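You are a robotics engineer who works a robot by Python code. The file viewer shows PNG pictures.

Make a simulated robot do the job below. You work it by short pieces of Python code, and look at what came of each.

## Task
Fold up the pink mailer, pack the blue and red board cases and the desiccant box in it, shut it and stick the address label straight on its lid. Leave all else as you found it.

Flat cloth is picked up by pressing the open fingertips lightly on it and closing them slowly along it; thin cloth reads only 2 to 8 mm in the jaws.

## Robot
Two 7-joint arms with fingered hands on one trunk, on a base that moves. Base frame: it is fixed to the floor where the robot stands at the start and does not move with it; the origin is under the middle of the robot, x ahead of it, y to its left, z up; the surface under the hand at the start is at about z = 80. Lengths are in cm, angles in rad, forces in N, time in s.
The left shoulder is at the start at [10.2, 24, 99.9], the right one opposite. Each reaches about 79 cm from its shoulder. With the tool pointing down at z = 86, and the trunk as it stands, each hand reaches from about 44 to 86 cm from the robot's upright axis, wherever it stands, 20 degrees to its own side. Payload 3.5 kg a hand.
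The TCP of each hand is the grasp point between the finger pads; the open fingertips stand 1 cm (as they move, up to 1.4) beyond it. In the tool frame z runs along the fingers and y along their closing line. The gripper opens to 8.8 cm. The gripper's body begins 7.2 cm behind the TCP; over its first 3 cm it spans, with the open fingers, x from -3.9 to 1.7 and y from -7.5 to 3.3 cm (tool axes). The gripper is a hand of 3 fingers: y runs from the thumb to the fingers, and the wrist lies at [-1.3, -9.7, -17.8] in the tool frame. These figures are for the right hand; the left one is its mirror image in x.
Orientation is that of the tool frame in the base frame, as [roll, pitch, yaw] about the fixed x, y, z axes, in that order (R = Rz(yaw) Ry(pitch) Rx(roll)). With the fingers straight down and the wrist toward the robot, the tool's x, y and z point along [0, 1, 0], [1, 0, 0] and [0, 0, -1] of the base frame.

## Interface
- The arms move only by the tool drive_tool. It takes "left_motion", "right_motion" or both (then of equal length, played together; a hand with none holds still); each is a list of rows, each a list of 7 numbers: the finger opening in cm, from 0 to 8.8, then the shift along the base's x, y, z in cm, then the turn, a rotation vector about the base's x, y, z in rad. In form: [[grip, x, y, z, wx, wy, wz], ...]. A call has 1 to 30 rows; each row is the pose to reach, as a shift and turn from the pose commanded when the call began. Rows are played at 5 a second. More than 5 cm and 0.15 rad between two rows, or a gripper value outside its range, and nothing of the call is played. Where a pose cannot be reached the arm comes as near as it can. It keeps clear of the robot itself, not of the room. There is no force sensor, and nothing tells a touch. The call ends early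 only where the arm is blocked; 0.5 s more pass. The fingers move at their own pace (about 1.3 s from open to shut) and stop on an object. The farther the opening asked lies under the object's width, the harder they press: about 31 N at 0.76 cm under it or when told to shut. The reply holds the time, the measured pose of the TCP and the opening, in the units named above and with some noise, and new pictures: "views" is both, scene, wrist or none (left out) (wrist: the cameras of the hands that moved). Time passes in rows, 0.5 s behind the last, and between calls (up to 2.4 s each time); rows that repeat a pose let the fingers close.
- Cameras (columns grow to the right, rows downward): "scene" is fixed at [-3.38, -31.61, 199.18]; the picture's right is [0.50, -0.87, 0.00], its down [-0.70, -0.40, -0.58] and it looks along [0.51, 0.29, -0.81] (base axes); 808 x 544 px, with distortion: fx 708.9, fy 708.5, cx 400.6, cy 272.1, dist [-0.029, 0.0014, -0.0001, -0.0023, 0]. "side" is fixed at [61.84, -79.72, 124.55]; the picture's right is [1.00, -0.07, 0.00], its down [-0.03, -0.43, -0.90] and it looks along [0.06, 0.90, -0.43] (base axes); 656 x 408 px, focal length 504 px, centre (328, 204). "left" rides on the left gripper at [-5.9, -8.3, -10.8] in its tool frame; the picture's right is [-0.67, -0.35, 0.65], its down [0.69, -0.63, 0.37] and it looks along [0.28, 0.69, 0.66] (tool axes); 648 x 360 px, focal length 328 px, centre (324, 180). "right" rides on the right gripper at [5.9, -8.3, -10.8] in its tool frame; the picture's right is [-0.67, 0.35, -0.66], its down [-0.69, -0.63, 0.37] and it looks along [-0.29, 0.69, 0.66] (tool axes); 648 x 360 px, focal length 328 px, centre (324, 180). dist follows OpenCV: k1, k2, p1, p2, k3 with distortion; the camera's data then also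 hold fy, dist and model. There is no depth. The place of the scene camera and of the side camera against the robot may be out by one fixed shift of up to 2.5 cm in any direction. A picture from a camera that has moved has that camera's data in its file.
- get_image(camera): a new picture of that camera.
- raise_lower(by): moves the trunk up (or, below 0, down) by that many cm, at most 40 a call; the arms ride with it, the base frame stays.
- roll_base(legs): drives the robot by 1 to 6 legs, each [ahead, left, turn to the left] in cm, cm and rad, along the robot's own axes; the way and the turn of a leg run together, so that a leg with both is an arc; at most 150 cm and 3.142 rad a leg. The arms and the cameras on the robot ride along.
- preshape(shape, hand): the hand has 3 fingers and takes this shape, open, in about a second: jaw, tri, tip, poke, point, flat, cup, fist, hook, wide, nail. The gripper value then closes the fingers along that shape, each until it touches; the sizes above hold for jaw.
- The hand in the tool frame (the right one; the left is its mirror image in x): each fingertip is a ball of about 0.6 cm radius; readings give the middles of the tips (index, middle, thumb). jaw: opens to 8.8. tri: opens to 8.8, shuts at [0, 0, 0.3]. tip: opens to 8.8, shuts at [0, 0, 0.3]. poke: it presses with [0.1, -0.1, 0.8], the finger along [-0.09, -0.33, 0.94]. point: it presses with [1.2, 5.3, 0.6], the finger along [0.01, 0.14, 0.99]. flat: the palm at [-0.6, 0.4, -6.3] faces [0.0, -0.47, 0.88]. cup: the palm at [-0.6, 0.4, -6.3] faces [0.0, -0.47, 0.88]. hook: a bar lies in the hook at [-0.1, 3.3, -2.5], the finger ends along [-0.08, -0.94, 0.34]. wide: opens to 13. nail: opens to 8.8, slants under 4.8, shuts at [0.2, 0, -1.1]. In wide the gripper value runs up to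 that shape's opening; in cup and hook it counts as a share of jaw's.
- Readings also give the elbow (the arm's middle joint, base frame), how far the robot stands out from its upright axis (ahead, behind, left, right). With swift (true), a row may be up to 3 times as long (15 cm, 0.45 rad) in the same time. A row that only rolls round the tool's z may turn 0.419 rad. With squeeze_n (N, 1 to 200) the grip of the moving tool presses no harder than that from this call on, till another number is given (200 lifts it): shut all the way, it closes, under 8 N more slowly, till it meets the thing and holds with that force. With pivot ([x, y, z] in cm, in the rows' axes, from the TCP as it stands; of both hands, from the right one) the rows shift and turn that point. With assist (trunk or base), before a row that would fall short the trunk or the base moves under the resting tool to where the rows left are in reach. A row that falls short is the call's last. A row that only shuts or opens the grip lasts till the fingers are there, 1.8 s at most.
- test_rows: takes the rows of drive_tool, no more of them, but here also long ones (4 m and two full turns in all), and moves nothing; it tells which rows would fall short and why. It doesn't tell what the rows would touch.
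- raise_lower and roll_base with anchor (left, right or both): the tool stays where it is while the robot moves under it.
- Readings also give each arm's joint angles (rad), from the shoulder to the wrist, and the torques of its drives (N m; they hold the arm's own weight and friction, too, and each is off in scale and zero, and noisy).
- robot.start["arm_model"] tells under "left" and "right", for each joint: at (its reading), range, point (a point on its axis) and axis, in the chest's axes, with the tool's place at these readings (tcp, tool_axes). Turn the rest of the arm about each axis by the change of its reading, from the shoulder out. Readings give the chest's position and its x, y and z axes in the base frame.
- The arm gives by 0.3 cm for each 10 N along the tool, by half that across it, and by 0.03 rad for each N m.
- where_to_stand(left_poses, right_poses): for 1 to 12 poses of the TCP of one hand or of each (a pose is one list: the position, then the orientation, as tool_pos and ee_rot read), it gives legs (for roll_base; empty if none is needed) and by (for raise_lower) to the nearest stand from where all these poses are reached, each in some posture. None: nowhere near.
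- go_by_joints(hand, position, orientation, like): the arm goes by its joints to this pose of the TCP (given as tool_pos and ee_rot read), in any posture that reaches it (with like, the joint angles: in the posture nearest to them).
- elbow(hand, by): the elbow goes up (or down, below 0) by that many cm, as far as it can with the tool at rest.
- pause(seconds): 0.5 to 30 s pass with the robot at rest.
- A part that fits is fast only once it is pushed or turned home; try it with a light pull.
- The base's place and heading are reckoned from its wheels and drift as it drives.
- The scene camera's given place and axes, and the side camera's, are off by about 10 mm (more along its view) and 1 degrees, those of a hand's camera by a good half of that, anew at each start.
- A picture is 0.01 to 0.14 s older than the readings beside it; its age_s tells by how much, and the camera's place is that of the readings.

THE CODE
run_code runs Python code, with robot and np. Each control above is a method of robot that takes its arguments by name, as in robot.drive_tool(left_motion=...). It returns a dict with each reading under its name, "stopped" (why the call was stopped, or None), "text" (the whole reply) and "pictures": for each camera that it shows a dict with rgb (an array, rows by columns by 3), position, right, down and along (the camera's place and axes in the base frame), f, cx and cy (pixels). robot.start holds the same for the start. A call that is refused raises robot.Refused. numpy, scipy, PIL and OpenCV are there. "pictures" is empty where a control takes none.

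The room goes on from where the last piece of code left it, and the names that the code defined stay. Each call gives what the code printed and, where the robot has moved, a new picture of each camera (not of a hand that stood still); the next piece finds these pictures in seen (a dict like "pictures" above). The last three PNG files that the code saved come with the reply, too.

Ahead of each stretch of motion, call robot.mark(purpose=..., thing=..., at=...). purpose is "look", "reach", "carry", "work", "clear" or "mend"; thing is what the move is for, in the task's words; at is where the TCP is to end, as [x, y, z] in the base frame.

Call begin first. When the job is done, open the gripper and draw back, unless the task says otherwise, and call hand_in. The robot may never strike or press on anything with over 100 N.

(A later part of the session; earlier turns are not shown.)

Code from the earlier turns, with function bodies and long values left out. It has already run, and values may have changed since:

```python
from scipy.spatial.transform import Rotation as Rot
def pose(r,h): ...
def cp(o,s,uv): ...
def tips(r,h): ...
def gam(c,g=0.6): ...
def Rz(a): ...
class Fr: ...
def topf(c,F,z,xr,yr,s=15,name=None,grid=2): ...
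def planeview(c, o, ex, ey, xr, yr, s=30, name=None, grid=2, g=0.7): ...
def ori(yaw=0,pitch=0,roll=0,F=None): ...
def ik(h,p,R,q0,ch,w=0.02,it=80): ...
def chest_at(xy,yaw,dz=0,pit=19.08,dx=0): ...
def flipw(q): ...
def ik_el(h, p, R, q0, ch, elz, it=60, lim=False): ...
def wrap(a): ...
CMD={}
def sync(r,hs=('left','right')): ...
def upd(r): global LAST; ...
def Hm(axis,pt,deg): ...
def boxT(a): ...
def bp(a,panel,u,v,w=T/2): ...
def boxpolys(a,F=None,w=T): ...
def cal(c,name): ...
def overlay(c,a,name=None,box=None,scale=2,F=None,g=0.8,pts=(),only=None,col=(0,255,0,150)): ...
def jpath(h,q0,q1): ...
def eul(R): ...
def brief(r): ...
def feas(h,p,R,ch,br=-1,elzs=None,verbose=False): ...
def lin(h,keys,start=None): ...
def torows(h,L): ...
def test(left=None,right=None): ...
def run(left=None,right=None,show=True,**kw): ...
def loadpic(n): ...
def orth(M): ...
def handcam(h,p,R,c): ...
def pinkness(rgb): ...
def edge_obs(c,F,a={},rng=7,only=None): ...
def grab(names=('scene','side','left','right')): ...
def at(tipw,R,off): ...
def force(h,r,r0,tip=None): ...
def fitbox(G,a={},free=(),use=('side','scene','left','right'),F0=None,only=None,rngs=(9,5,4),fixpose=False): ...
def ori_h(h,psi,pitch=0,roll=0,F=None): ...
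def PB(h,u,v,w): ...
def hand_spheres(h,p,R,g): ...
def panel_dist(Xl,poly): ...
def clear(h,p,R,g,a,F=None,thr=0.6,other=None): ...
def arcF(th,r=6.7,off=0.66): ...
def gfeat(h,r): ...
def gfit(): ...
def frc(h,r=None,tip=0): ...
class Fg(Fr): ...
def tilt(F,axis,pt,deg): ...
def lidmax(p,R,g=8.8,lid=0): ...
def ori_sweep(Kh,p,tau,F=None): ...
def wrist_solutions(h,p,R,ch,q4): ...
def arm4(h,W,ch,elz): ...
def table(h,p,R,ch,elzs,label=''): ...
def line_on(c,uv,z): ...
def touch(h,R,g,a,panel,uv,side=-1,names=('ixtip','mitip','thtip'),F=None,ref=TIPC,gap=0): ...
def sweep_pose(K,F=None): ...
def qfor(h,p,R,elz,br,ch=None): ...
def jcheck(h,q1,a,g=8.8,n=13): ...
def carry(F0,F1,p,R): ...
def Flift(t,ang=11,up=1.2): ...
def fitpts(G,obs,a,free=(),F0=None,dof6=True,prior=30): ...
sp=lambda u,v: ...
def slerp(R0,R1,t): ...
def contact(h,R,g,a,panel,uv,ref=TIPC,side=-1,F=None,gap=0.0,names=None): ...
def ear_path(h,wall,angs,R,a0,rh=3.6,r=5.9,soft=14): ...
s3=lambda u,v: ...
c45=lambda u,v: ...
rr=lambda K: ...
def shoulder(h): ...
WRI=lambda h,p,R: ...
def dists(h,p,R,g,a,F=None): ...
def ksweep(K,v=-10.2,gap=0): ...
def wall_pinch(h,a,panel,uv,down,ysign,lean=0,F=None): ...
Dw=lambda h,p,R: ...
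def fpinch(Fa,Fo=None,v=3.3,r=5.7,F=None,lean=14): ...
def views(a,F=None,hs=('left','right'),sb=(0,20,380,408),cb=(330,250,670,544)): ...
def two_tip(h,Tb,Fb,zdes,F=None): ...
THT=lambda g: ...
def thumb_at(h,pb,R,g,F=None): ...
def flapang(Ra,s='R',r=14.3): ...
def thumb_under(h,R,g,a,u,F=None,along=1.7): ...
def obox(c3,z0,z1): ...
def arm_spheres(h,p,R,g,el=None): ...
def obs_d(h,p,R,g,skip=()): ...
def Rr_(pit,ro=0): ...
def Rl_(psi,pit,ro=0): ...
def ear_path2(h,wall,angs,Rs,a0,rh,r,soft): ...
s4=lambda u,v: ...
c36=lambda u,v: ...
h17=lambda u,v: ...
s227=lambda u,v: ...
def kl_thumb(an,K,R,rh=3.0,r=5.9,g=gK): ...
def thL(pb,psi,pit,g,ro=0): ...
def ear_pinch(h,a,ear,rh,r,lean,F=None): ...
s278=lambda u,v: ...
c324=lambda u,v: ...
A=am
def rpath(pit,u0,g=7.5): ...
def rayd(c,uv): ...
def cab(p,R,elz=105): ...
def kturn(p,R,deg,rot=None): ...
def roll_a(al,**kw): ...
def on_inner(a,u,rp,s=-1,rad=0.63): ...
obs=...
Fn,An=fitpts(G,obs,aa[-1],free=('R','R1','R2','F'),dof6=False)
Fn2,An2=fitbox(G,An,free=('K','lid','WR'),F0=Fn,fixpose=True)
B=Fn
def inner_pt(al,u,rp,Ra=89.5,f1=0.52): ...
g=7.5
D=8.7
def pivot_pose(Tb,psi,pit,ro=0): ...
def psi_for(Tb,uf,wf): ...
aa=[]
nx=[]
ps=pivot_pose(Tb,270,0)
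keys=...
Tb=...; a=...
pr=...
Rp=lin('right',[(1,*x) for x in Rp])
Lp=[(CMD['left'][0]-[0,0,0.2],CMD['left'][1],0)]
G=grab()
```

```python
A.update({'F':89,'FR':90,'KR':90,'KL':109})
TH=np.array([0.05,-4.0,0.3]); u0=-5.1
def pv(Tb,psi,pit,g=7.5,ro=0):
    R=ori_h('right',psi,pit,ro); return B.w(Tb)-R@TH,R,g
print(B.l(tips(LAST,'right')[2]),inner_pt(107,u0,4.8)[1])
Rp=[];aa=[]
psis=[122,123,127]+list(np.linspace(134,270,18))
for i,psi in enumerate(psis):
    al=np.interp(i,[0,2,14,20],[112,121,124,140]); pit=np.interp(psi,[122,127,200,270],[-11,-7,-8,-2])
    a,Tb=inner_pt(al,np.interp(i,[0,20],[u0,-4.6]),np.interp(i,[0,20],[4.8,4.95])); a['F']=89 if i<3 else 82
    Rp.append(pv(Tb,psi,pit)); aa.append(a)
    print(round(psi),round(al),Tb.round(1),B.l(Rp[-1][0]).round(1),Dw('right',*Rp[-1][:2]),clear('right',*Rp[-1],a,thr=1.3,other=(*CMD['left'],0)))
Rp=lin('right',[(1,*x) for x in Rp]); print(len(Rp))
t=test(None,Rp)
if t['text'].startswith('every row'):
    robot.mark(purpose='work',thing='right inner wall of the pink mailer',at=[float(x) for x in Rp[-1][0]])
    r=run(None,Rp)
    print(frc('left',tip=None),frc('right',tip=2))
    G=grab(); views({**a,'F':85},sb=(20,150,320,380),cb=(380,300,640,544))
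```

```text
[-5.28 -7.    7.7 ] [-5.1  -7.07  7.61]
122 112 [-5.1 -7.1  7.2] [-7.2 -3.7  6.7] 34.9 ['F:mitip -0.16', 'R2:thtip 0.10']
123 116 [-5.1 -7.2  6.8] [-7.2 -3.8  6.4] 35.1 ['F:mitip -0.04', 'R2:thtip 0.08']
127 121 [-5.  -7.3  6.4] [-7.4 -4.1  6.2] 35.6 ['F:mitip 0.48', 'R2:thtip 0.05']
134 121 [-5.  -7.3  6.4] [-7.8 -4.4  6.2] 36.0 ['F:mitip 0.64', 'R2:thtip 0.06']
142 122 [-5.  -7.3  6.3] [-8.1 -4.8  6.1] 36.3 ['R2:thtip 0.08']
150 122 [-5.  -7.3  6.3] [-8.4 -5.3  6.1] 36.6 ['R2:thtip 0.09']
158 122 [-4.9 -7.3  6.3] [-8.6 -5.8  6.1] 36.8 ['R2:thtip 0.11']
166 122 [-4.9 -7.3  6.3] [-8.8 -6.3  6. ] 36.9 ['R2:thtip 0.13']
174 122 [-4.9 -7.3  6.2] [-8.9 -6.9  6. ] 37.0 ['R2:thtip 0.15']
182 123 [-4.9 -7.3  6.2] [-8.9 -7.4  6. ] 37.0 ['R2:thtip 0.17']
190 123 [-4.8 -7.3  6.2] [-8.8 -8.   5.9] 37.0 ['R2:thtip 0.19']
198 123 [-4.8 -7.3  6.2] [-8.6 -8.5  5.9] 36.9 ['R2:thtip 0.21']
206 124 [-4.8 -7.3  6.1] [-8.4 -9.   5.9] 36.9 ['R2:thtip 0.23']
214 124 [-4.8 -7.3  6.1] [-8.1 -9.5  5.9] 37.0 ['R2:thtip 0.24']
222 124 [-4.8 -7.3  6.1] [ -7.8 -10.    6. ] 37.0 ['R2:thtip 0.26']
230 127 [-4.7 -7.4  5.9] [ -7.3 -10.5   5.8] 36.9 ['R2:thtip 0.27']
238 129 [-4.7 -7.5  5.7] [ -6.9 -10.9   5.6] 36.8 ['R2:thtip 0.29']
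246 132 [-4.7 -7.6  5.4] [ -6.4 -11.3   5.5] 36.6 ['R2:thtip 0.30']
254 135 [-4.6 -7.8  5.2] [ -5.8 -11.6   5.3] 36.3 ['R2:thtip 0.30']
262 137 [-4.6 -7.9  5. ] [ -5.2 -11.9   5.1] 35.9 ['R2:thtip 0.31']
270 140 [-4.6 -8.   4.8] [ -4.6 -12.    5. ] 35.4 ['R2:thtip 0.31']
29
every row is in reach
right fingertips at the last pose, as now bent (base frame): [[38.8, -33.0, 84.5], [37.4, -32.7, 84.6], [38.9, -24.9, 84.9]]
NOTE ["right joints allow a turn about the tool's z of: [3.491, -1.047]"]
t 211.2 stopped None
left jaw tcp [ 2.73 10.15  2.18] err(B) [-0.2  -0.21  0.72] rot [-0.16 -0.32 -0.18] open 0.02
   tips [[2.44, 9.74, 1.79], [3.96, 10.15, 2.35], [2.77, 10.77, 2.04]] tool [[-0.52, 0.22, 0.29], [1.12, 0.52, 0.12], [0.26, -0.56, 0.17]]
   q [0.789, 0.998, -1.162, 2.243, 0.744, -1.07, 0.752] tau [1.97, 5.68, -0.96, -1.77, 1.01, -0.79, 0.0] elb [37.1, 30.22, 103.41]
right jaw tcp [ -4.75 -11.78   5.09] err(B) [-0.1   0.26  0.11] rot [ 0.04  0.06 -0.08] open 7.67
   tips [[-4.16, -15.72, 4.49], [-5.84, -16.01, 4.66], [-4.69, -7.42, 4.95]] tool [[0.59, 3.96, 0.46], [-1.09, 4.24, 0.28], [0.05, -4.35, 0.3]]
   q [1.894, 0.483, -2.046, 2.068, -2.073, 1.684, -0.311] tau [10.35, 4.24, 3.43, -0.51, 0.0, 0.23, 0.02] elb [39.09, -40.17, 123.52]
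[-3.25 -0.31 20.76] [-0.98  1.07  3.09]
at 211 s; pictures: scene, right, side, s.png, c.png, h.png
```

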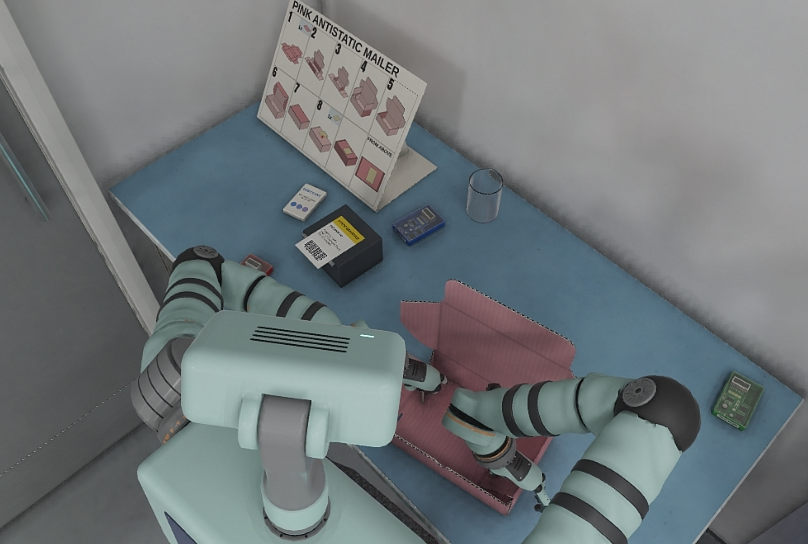

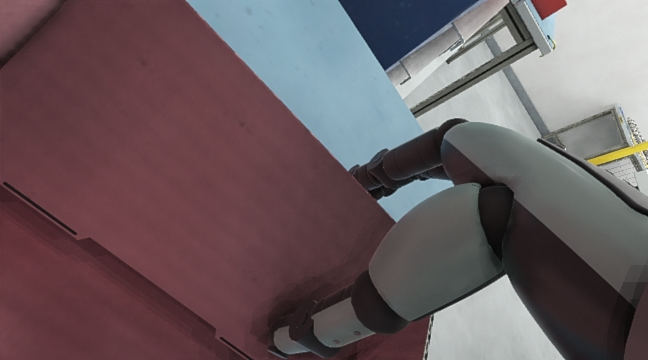

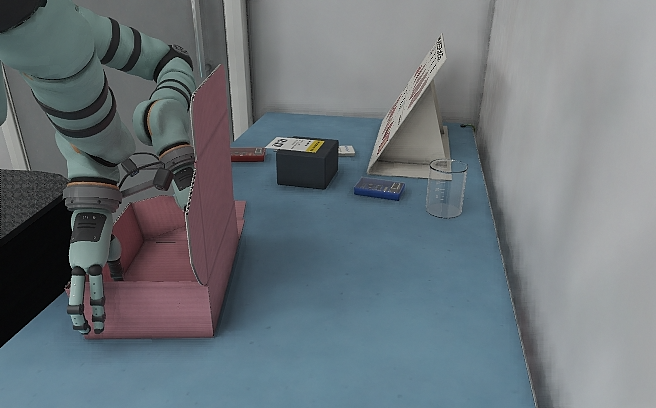

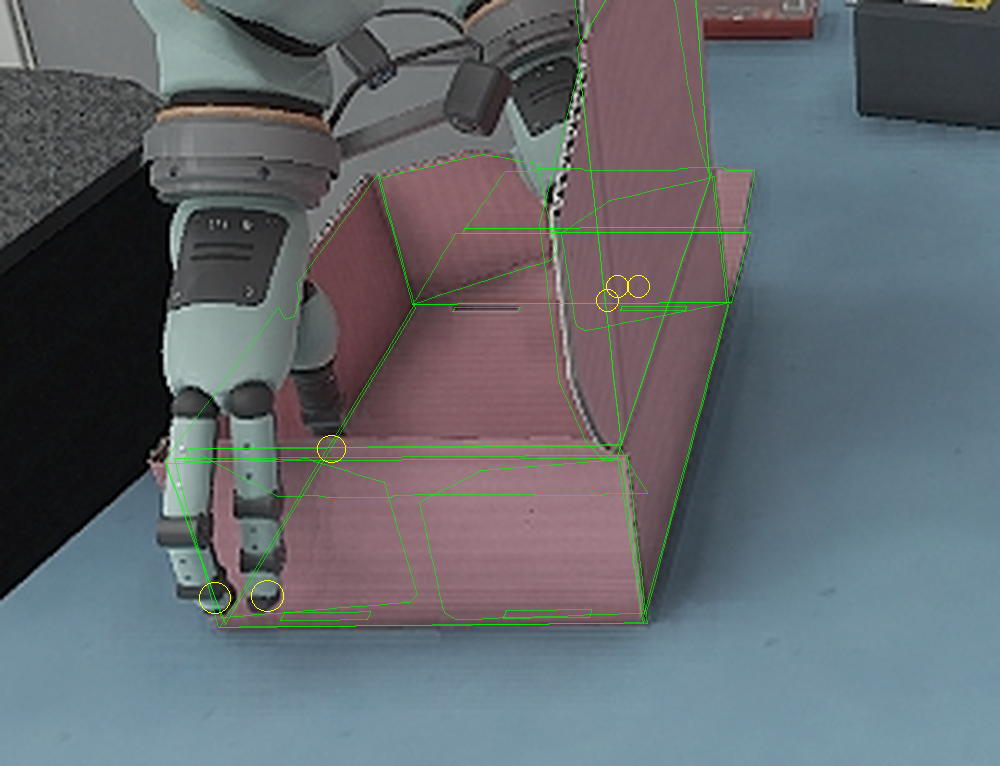

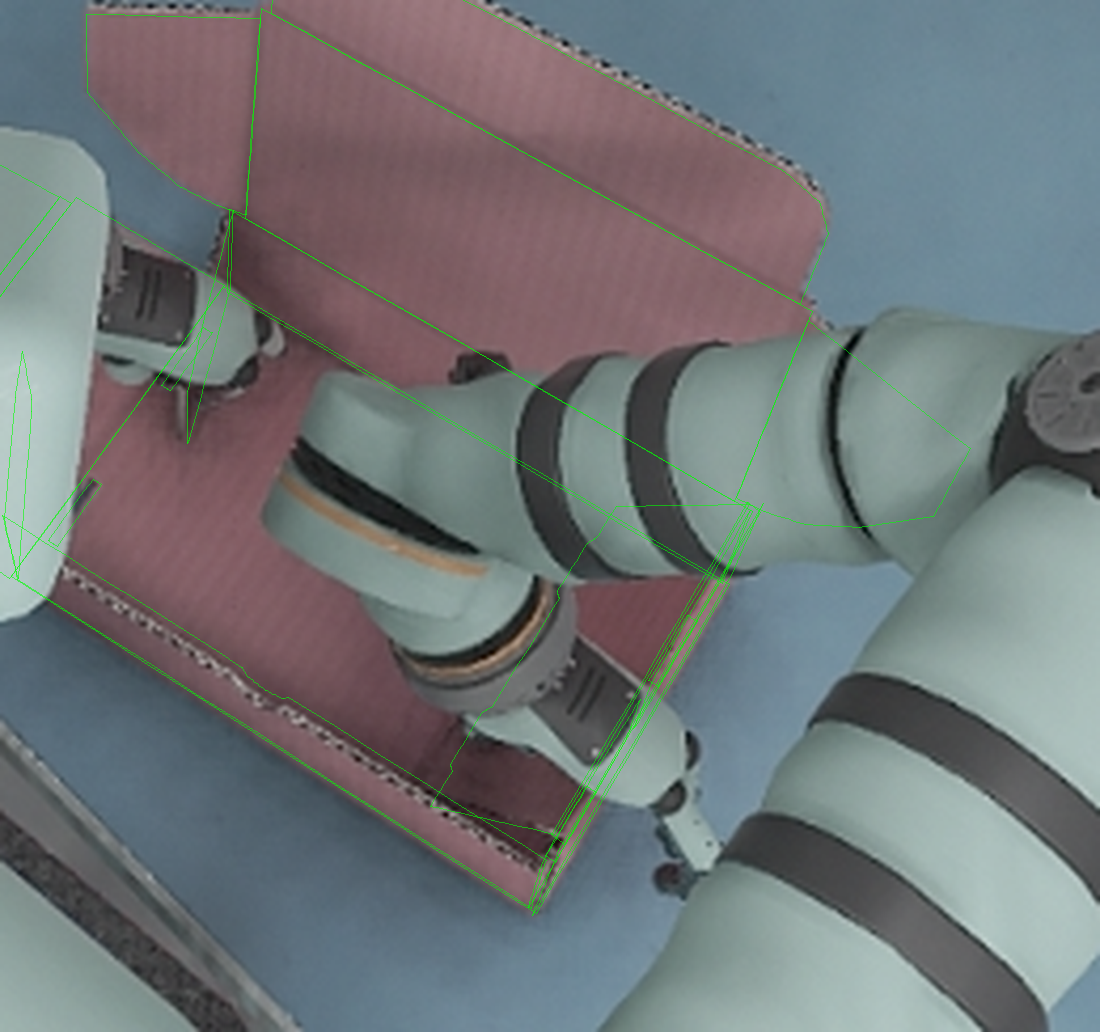

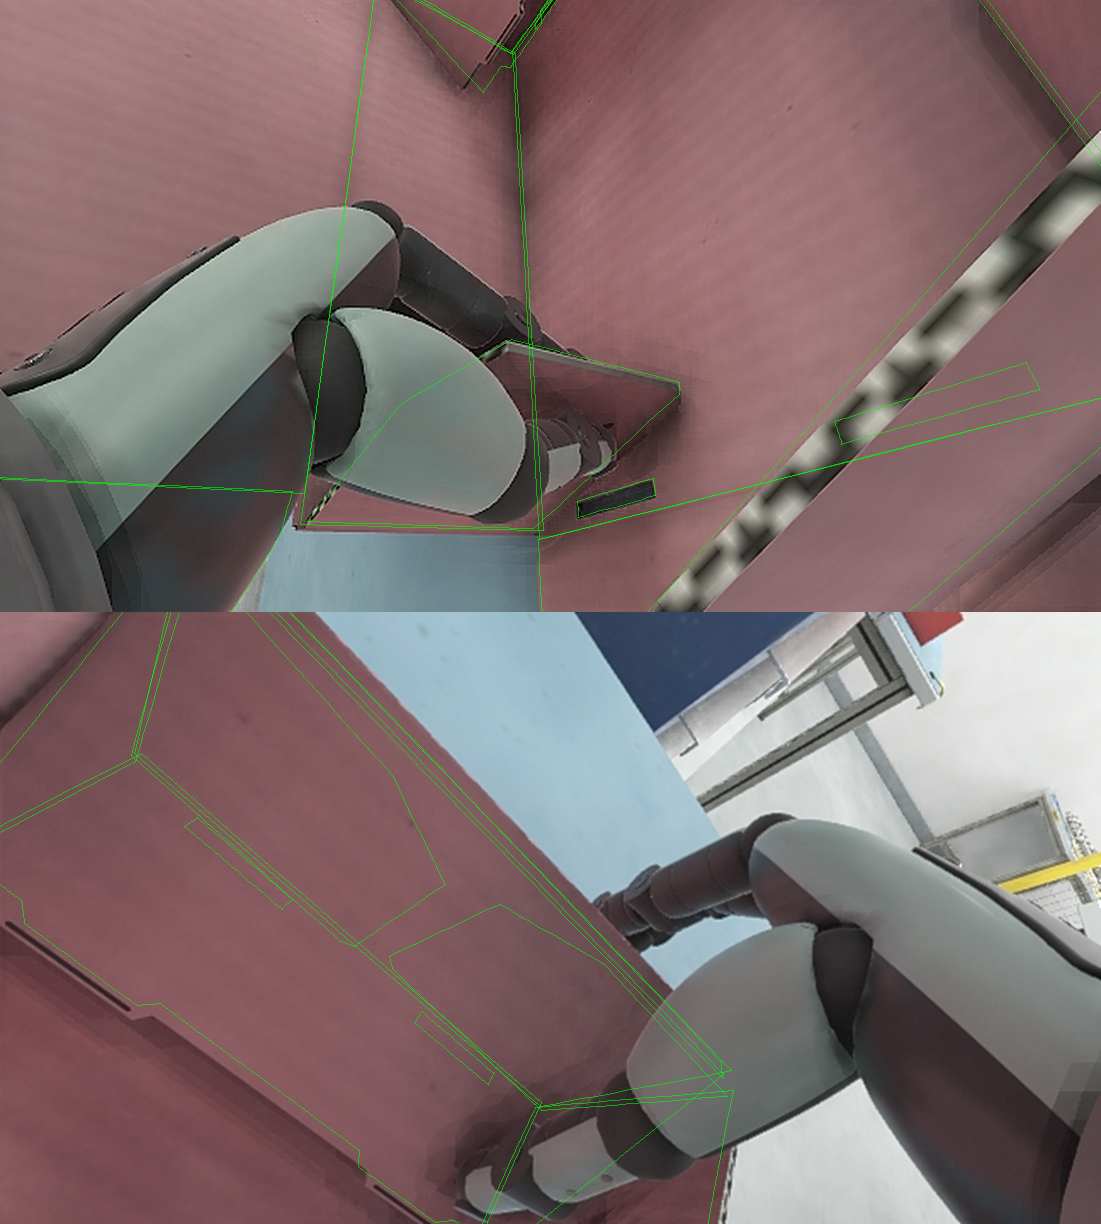

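```python
p0,R0=CMD['right']; R1_=ori_h('right',270,0)
Rp=lin('right',[(3,B.w([-4.6,-12.1,4.5]),R1_,4.5),(3,B.w([-4.6,-12.1,3.9]),R1_,1.5),(2,B.w([-4.6,-12.05,3.6]),R1_,0.4),(1,None,None,0)])
robot.mark(purpose='work',thing='right inner wall of the pink mailer',at=[float(x) for x in Rp[-1][0]])
r=run(None,Rp); print(r['text'].split('\n')[-3:])
print(frc('left',tip=None),frc('right',tip=None))
G=grab(); a={**A,'R':90,'R1':90,'R2':90,'F':83}; views(a,sb=(20,150,320,380),cb=(380,300,640,544))
```

```text
NOTE ["right joints allow a turn about the tool's z of: [3.84, -1.222]"]
t 218.1 stopped None
left jaw tcp [ 2.72 10.18  2.18] err(B) [-0.21 -0.18  0.72] rot [-0.34 -0.21 -0.15] open 0.02
   tips [[2.42, 9.77, 1.79], [3.95, 10.18, 2.35], [2.76, 10.8, 2.04]] tool [[-0.52, 0.22, 0.29], [1.12, 0.52, 0.12], [0.26, -0.56, 0.17]]
   q [0.789, 0.998, -1.162, 2.243, 0.744, -1.07, 0.752] tau [1.88, 5.93, -0.88, -1.85, 0.95, -0.86, 0.0] elb [37.1, 30.22, 103.41]
right jaw tcp [ -4.65 -11.71   3.76] err(B) [-0.05  0.34  0.16] rot [ 0.38 -0.   -0.13] open 5.13
   tips [[-4.11, -14.39, 3.44], [-5.64, -14.55, 3.46], [-4.64, -8.0, 3.57]] tool [[0.55, 2.68, 0.3], [-0.98, 2.84, 0.28], [0.0, -3.71, 0.22]]
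   q [1.871, 0.44, -2.066, 2.026, -2.08, 1.691, -0.307] tau [9.96, 4.16, 2.29, -0.27, 0.23, 0.5, 0.01] elb [39.7, -39.33, 122.27]
['stands out: [43.0, 25.9, 51.8, 30.3]', 'chest position: [7.69, -10.78, 116.17]', 'chest axes: [[0.9786, -0.165, -0.1227], [0.1661, 0.9861, -0.0011], [0.1212, -0.0193, 0.9924]]']
[-3.46 -0.65 20.61] [-0.17  3.84  3.67]
at 218 s; pictures: scene, right, side, s.png, c.png, h.png
```

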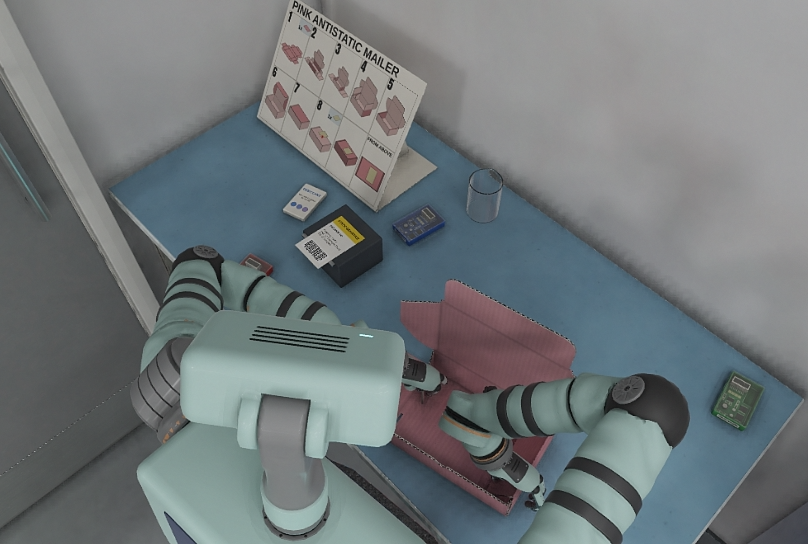

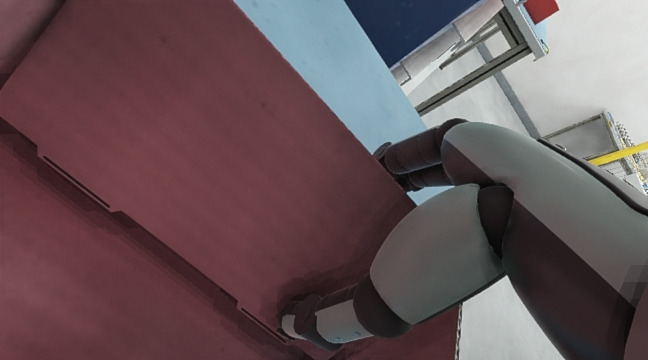

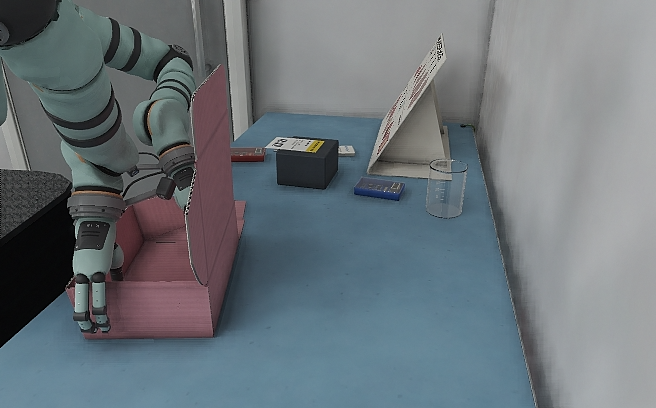

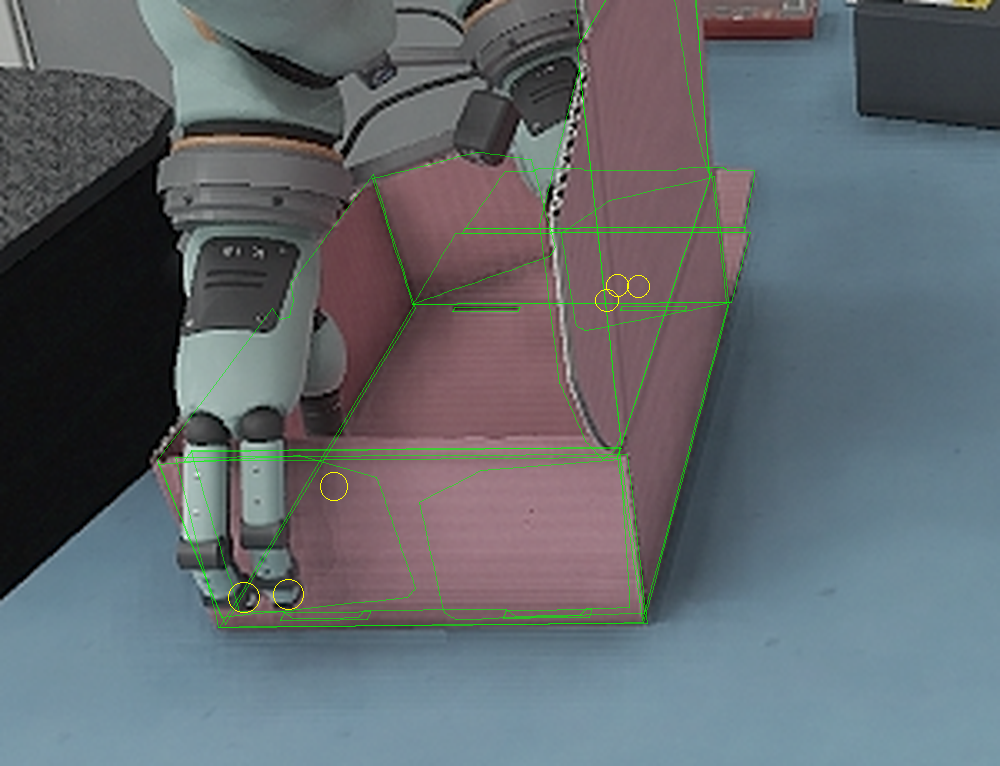

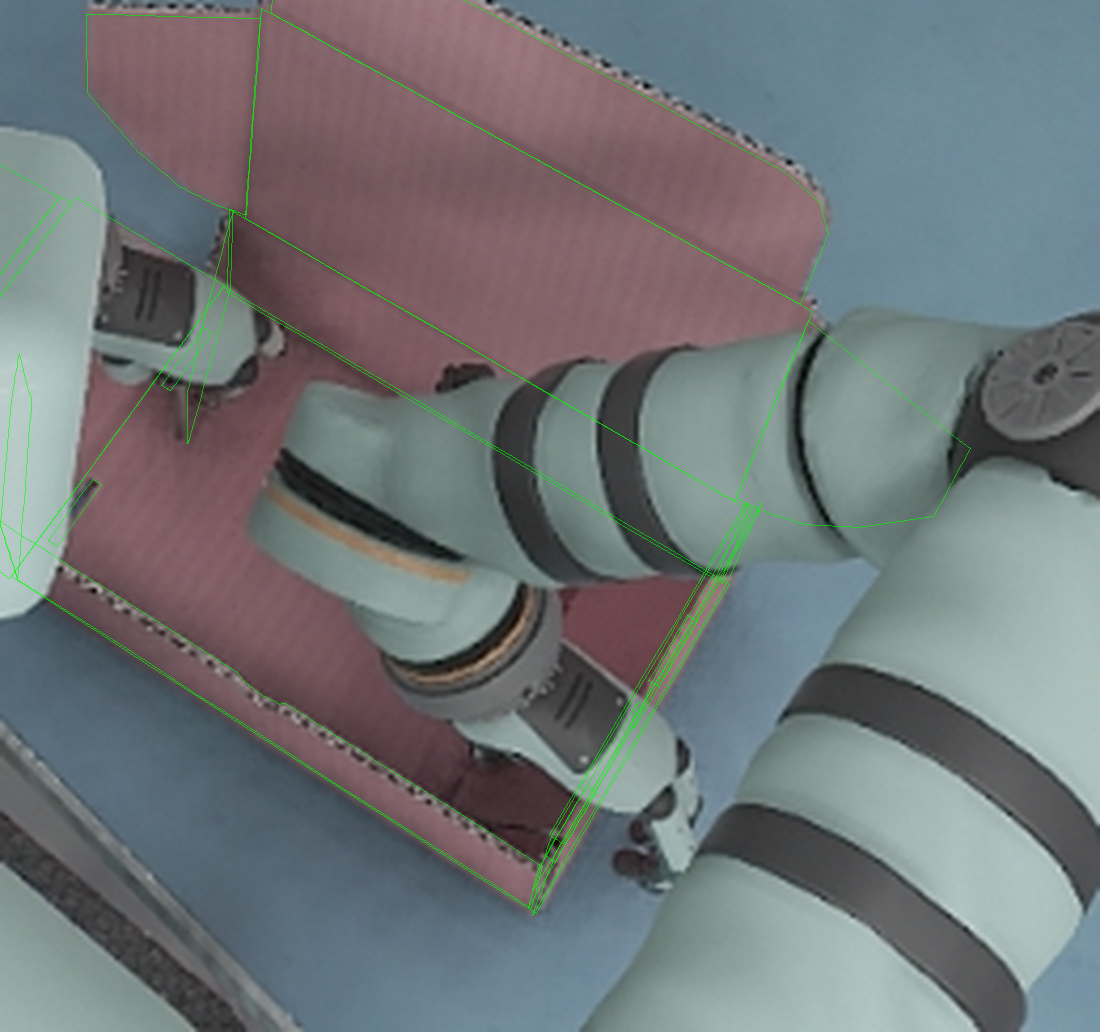

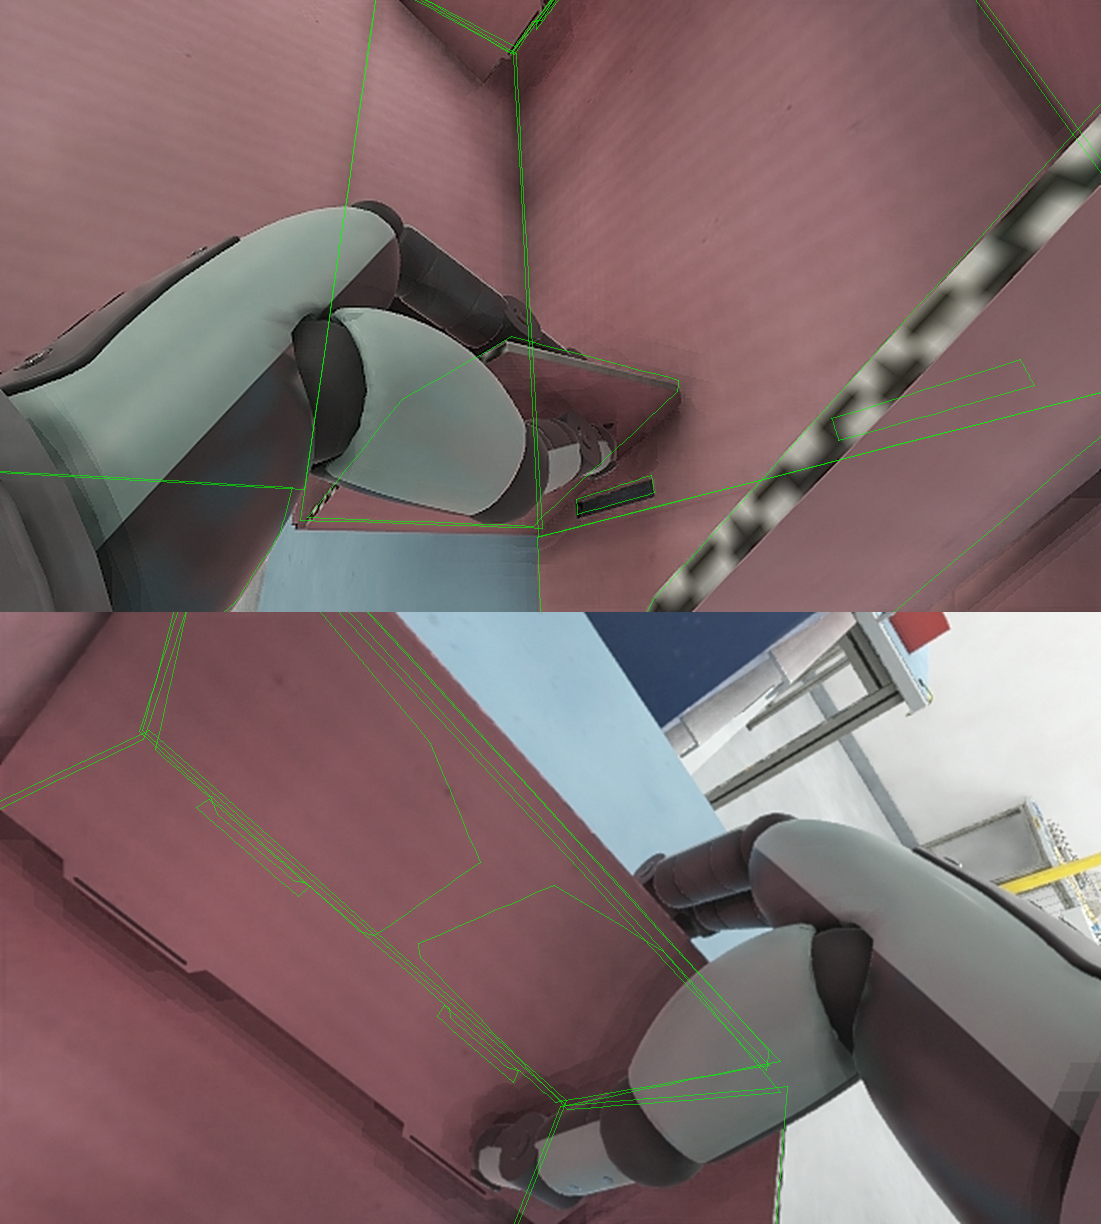

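```python
p0,R0=CMD['right']
r=run(None,[(p0,R0,0)],squeeze_n=200); print(r['text'].split('\n')[-3:])
print(frc('left',tip=None),frc('right',tip=None))
G=grab(); views(a,sb=(20,150,320,380),cb=(380,300,640,544))
```

```text
NOTE ["right joints allow a turn about the tool's z of: [3.84, -1.222]"]
t 220.7 stopped None
left jaw tcp [ 2.72 10.18  2.18] err(B) [-0.21 -0.18  0.72] rot [-0.34 -0.21 -0.15] open 0.02
   tips [[2.42, 9.77, 1.79], [3.95, 10.18, 2.35], [2.76, 10.8, 2.04]] tool [[-0.52, 0.22, 0.29], [1.12, 0.52, 0.12], [0.26, -0.56, 0.17]]
   q [0.789, 0.998, -1.162, 2.243, 0.744, -1.07, 0.752] tau [1.76, 5.83, -0.95, -1.69, 0.92, -0.87, -0.01] elb [37.1, 30.22, 103.41]
right jaw tcp [ -4.67 -11.7    3.72] err(B) [-0.07  0.35  0.12] rot [ 0.38 -0.06 -0.13] open 5.07
   tips [[-4.13, -14.37, 3.4], [-5.66, -14.53, 3.42], [-4.66, -7.98, 3.53]] tool [[0.55, 2.68, 0.3], [-0.98, 2.84, 0.28], [0.0, -3.71, 0.22]]
   q [1.871, 0.438, -2.066, 2.026, -2.08, 1.691, -0.307] tau [9.71, 4.5, 2.36, -0.6, 0.25, 0.49, -0.01] elb [39.52, -39.29, 122.05]
['stands out: [43.0, 25.9, 51.8, 30.3]', 'chest position: [7.69, -10.78, 116.17]', 'chest axes: [[0.9786, -0.165, -0.1228], [0.1661, 0.9861, -0.001], [0.1212, -0.0194, 0.9924]]']
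[-3.49 -0.69 20.52] [-0.17  3.9   3.91]
at 221 s; pictures: scene, side, s.png, c.png, h.png
```

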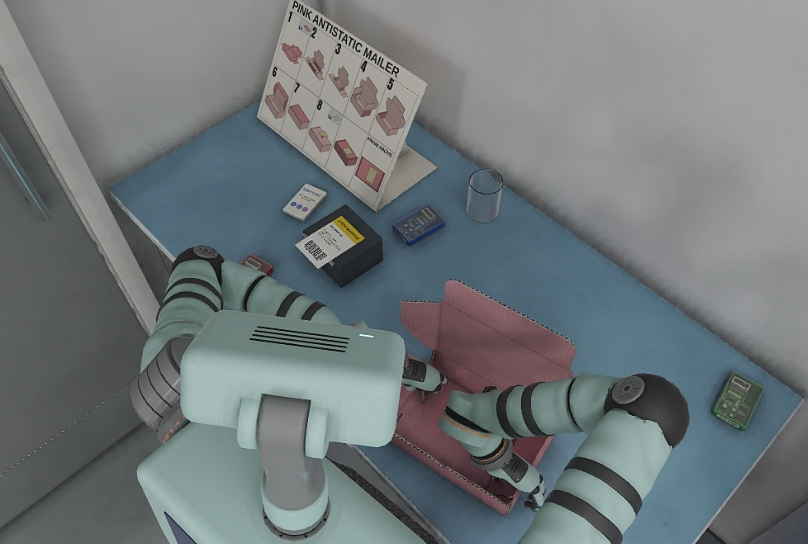

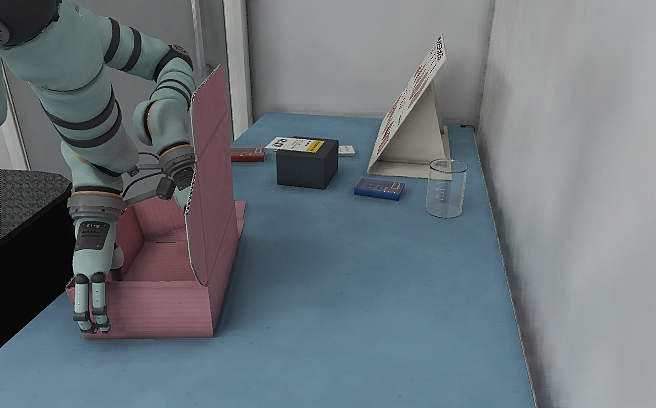

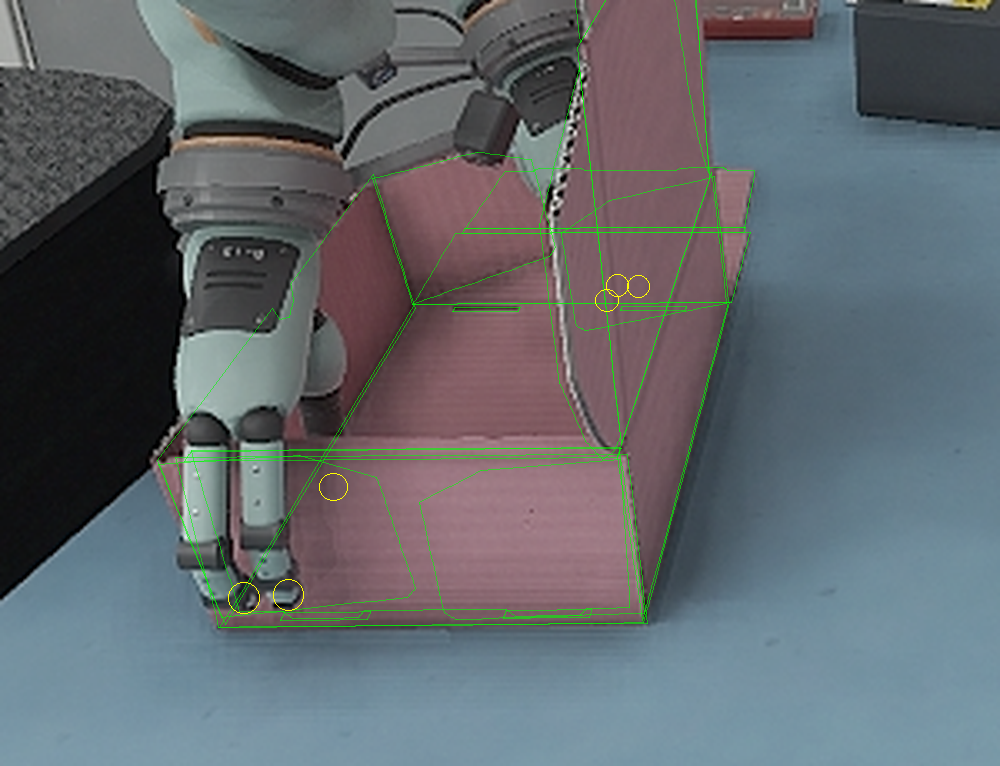

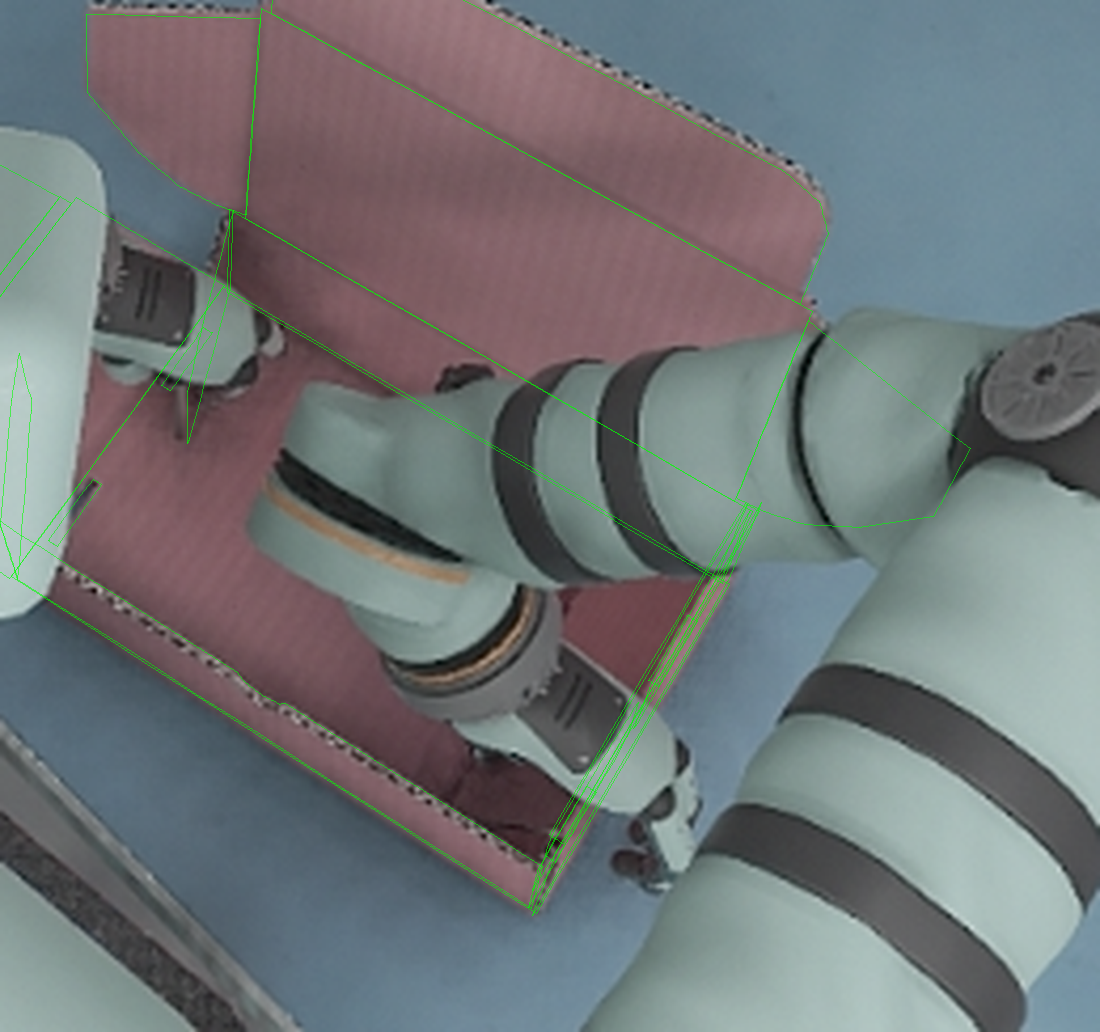

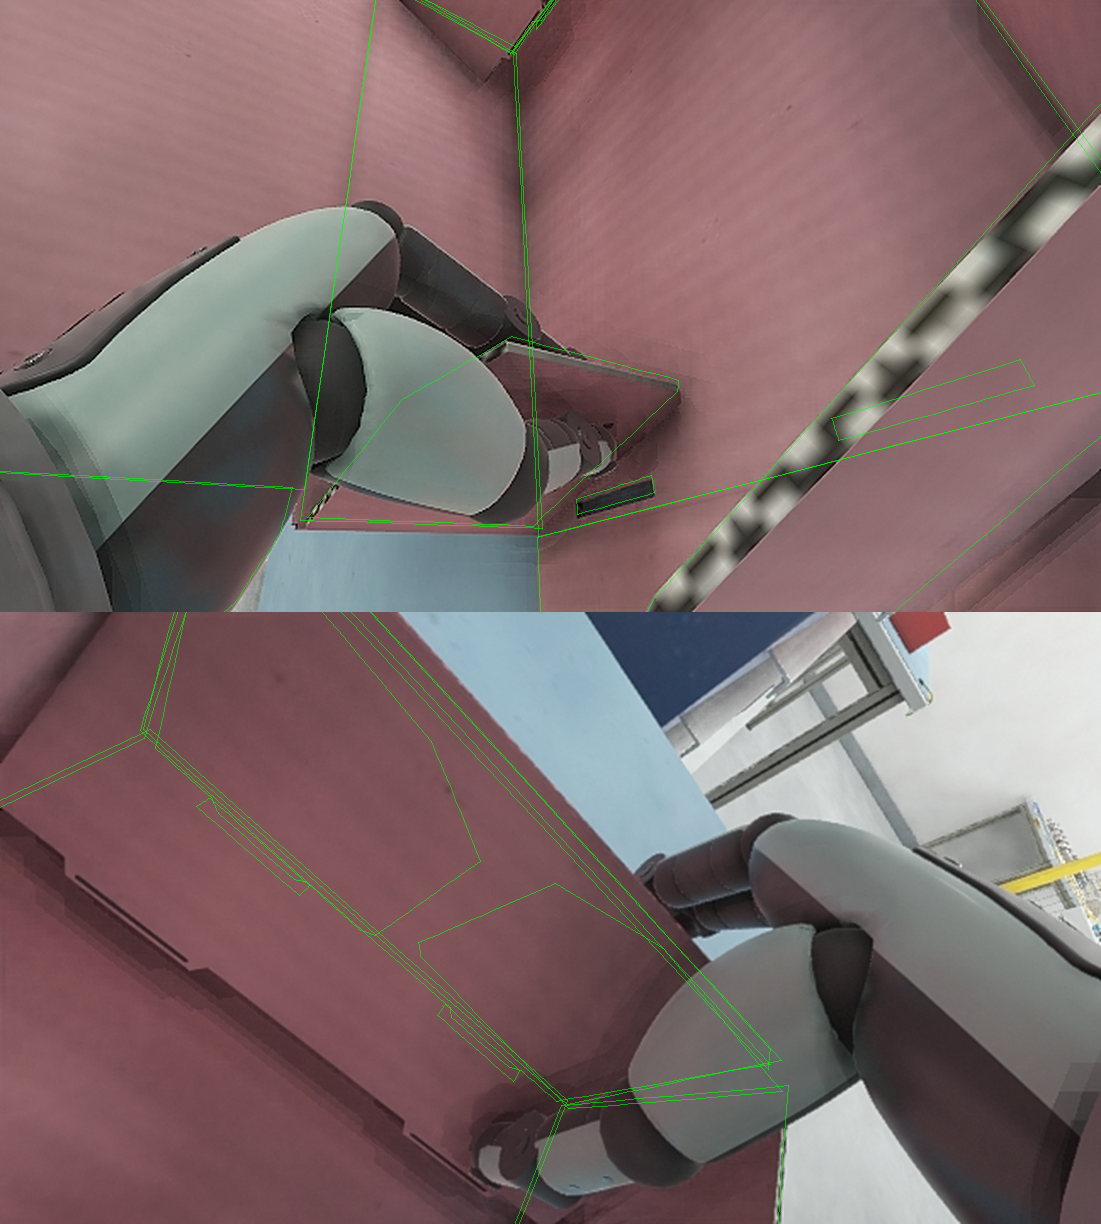

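```python
p0,R0=CMD['right']
Rp=lin('right',[(3,p0+B.R@np.array([0,1.2,0]),R0,0)])
robot.mark(purpose='work',thing='right inner wall of the pink mailer',at=[float(x) for x in Rp[-1][0]])
r=run(None,Rp)
print(frc('left',tip=None),frc('right',tip=None))
G=grab(); views(a,sb=(20,150,320,380),cb=(380,300,640,544))
```

```text
NOTE ["right joints allow a turn about the tool's z of: [3.84, -1.222]"]
t 222.9 stopped None
left jaw tcp [ 2.74 10.12  2.18] err(B) [-0.18 -0.24  0.72] rot [-0.42 -0.44 -0.08] open 0.02
   tips [[2.45, 9.71, 1.79], [3.97, 10.12, 2.36], [2.78, 10.74, 2.04]] tool [[-0.52, 0.22, 0.29], [1.12, 0.52, 0.12], [0.26, -0.56, 0.17]]
   q [0.789, 0.998, -1.161, 2.243, 0.744, -1.07, 0.752] tau [1.81, 5.29, -0.98, -1.52, 1.07, -0.54, 0.01] elb [37.1, 30.22, 103.41]
right jaw tcp [ -4.7  -10.79   3.46] err(B) [-0.1   0.06 -0.14] rot [ 0.21  0.06 -0.13] open 3.41
   tips [[-4.19, -13.01, 3.14], [-5.63, -12.89, 3.1], [-4.75, -8.24, 3.18]] tool [[0.52, 2.22, 0.31], [-0.92, 2.11, 0.35], [-0.05, -2.54, 0.29]]
   q [1.869, 0.4, -2.054, 1.995, -2.065, 1.705, -0.311] tau [12.24, 4.23, 5.48, -1.23, -0.52, -0.4, -0.01] elb [39.54, -38.35, 121.71]
[-3.1   1.03 21.07] [-2.63 -3.08  0.25]
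at 223 s; pictures: scene, right, side, s.png, c.png, h.png
```

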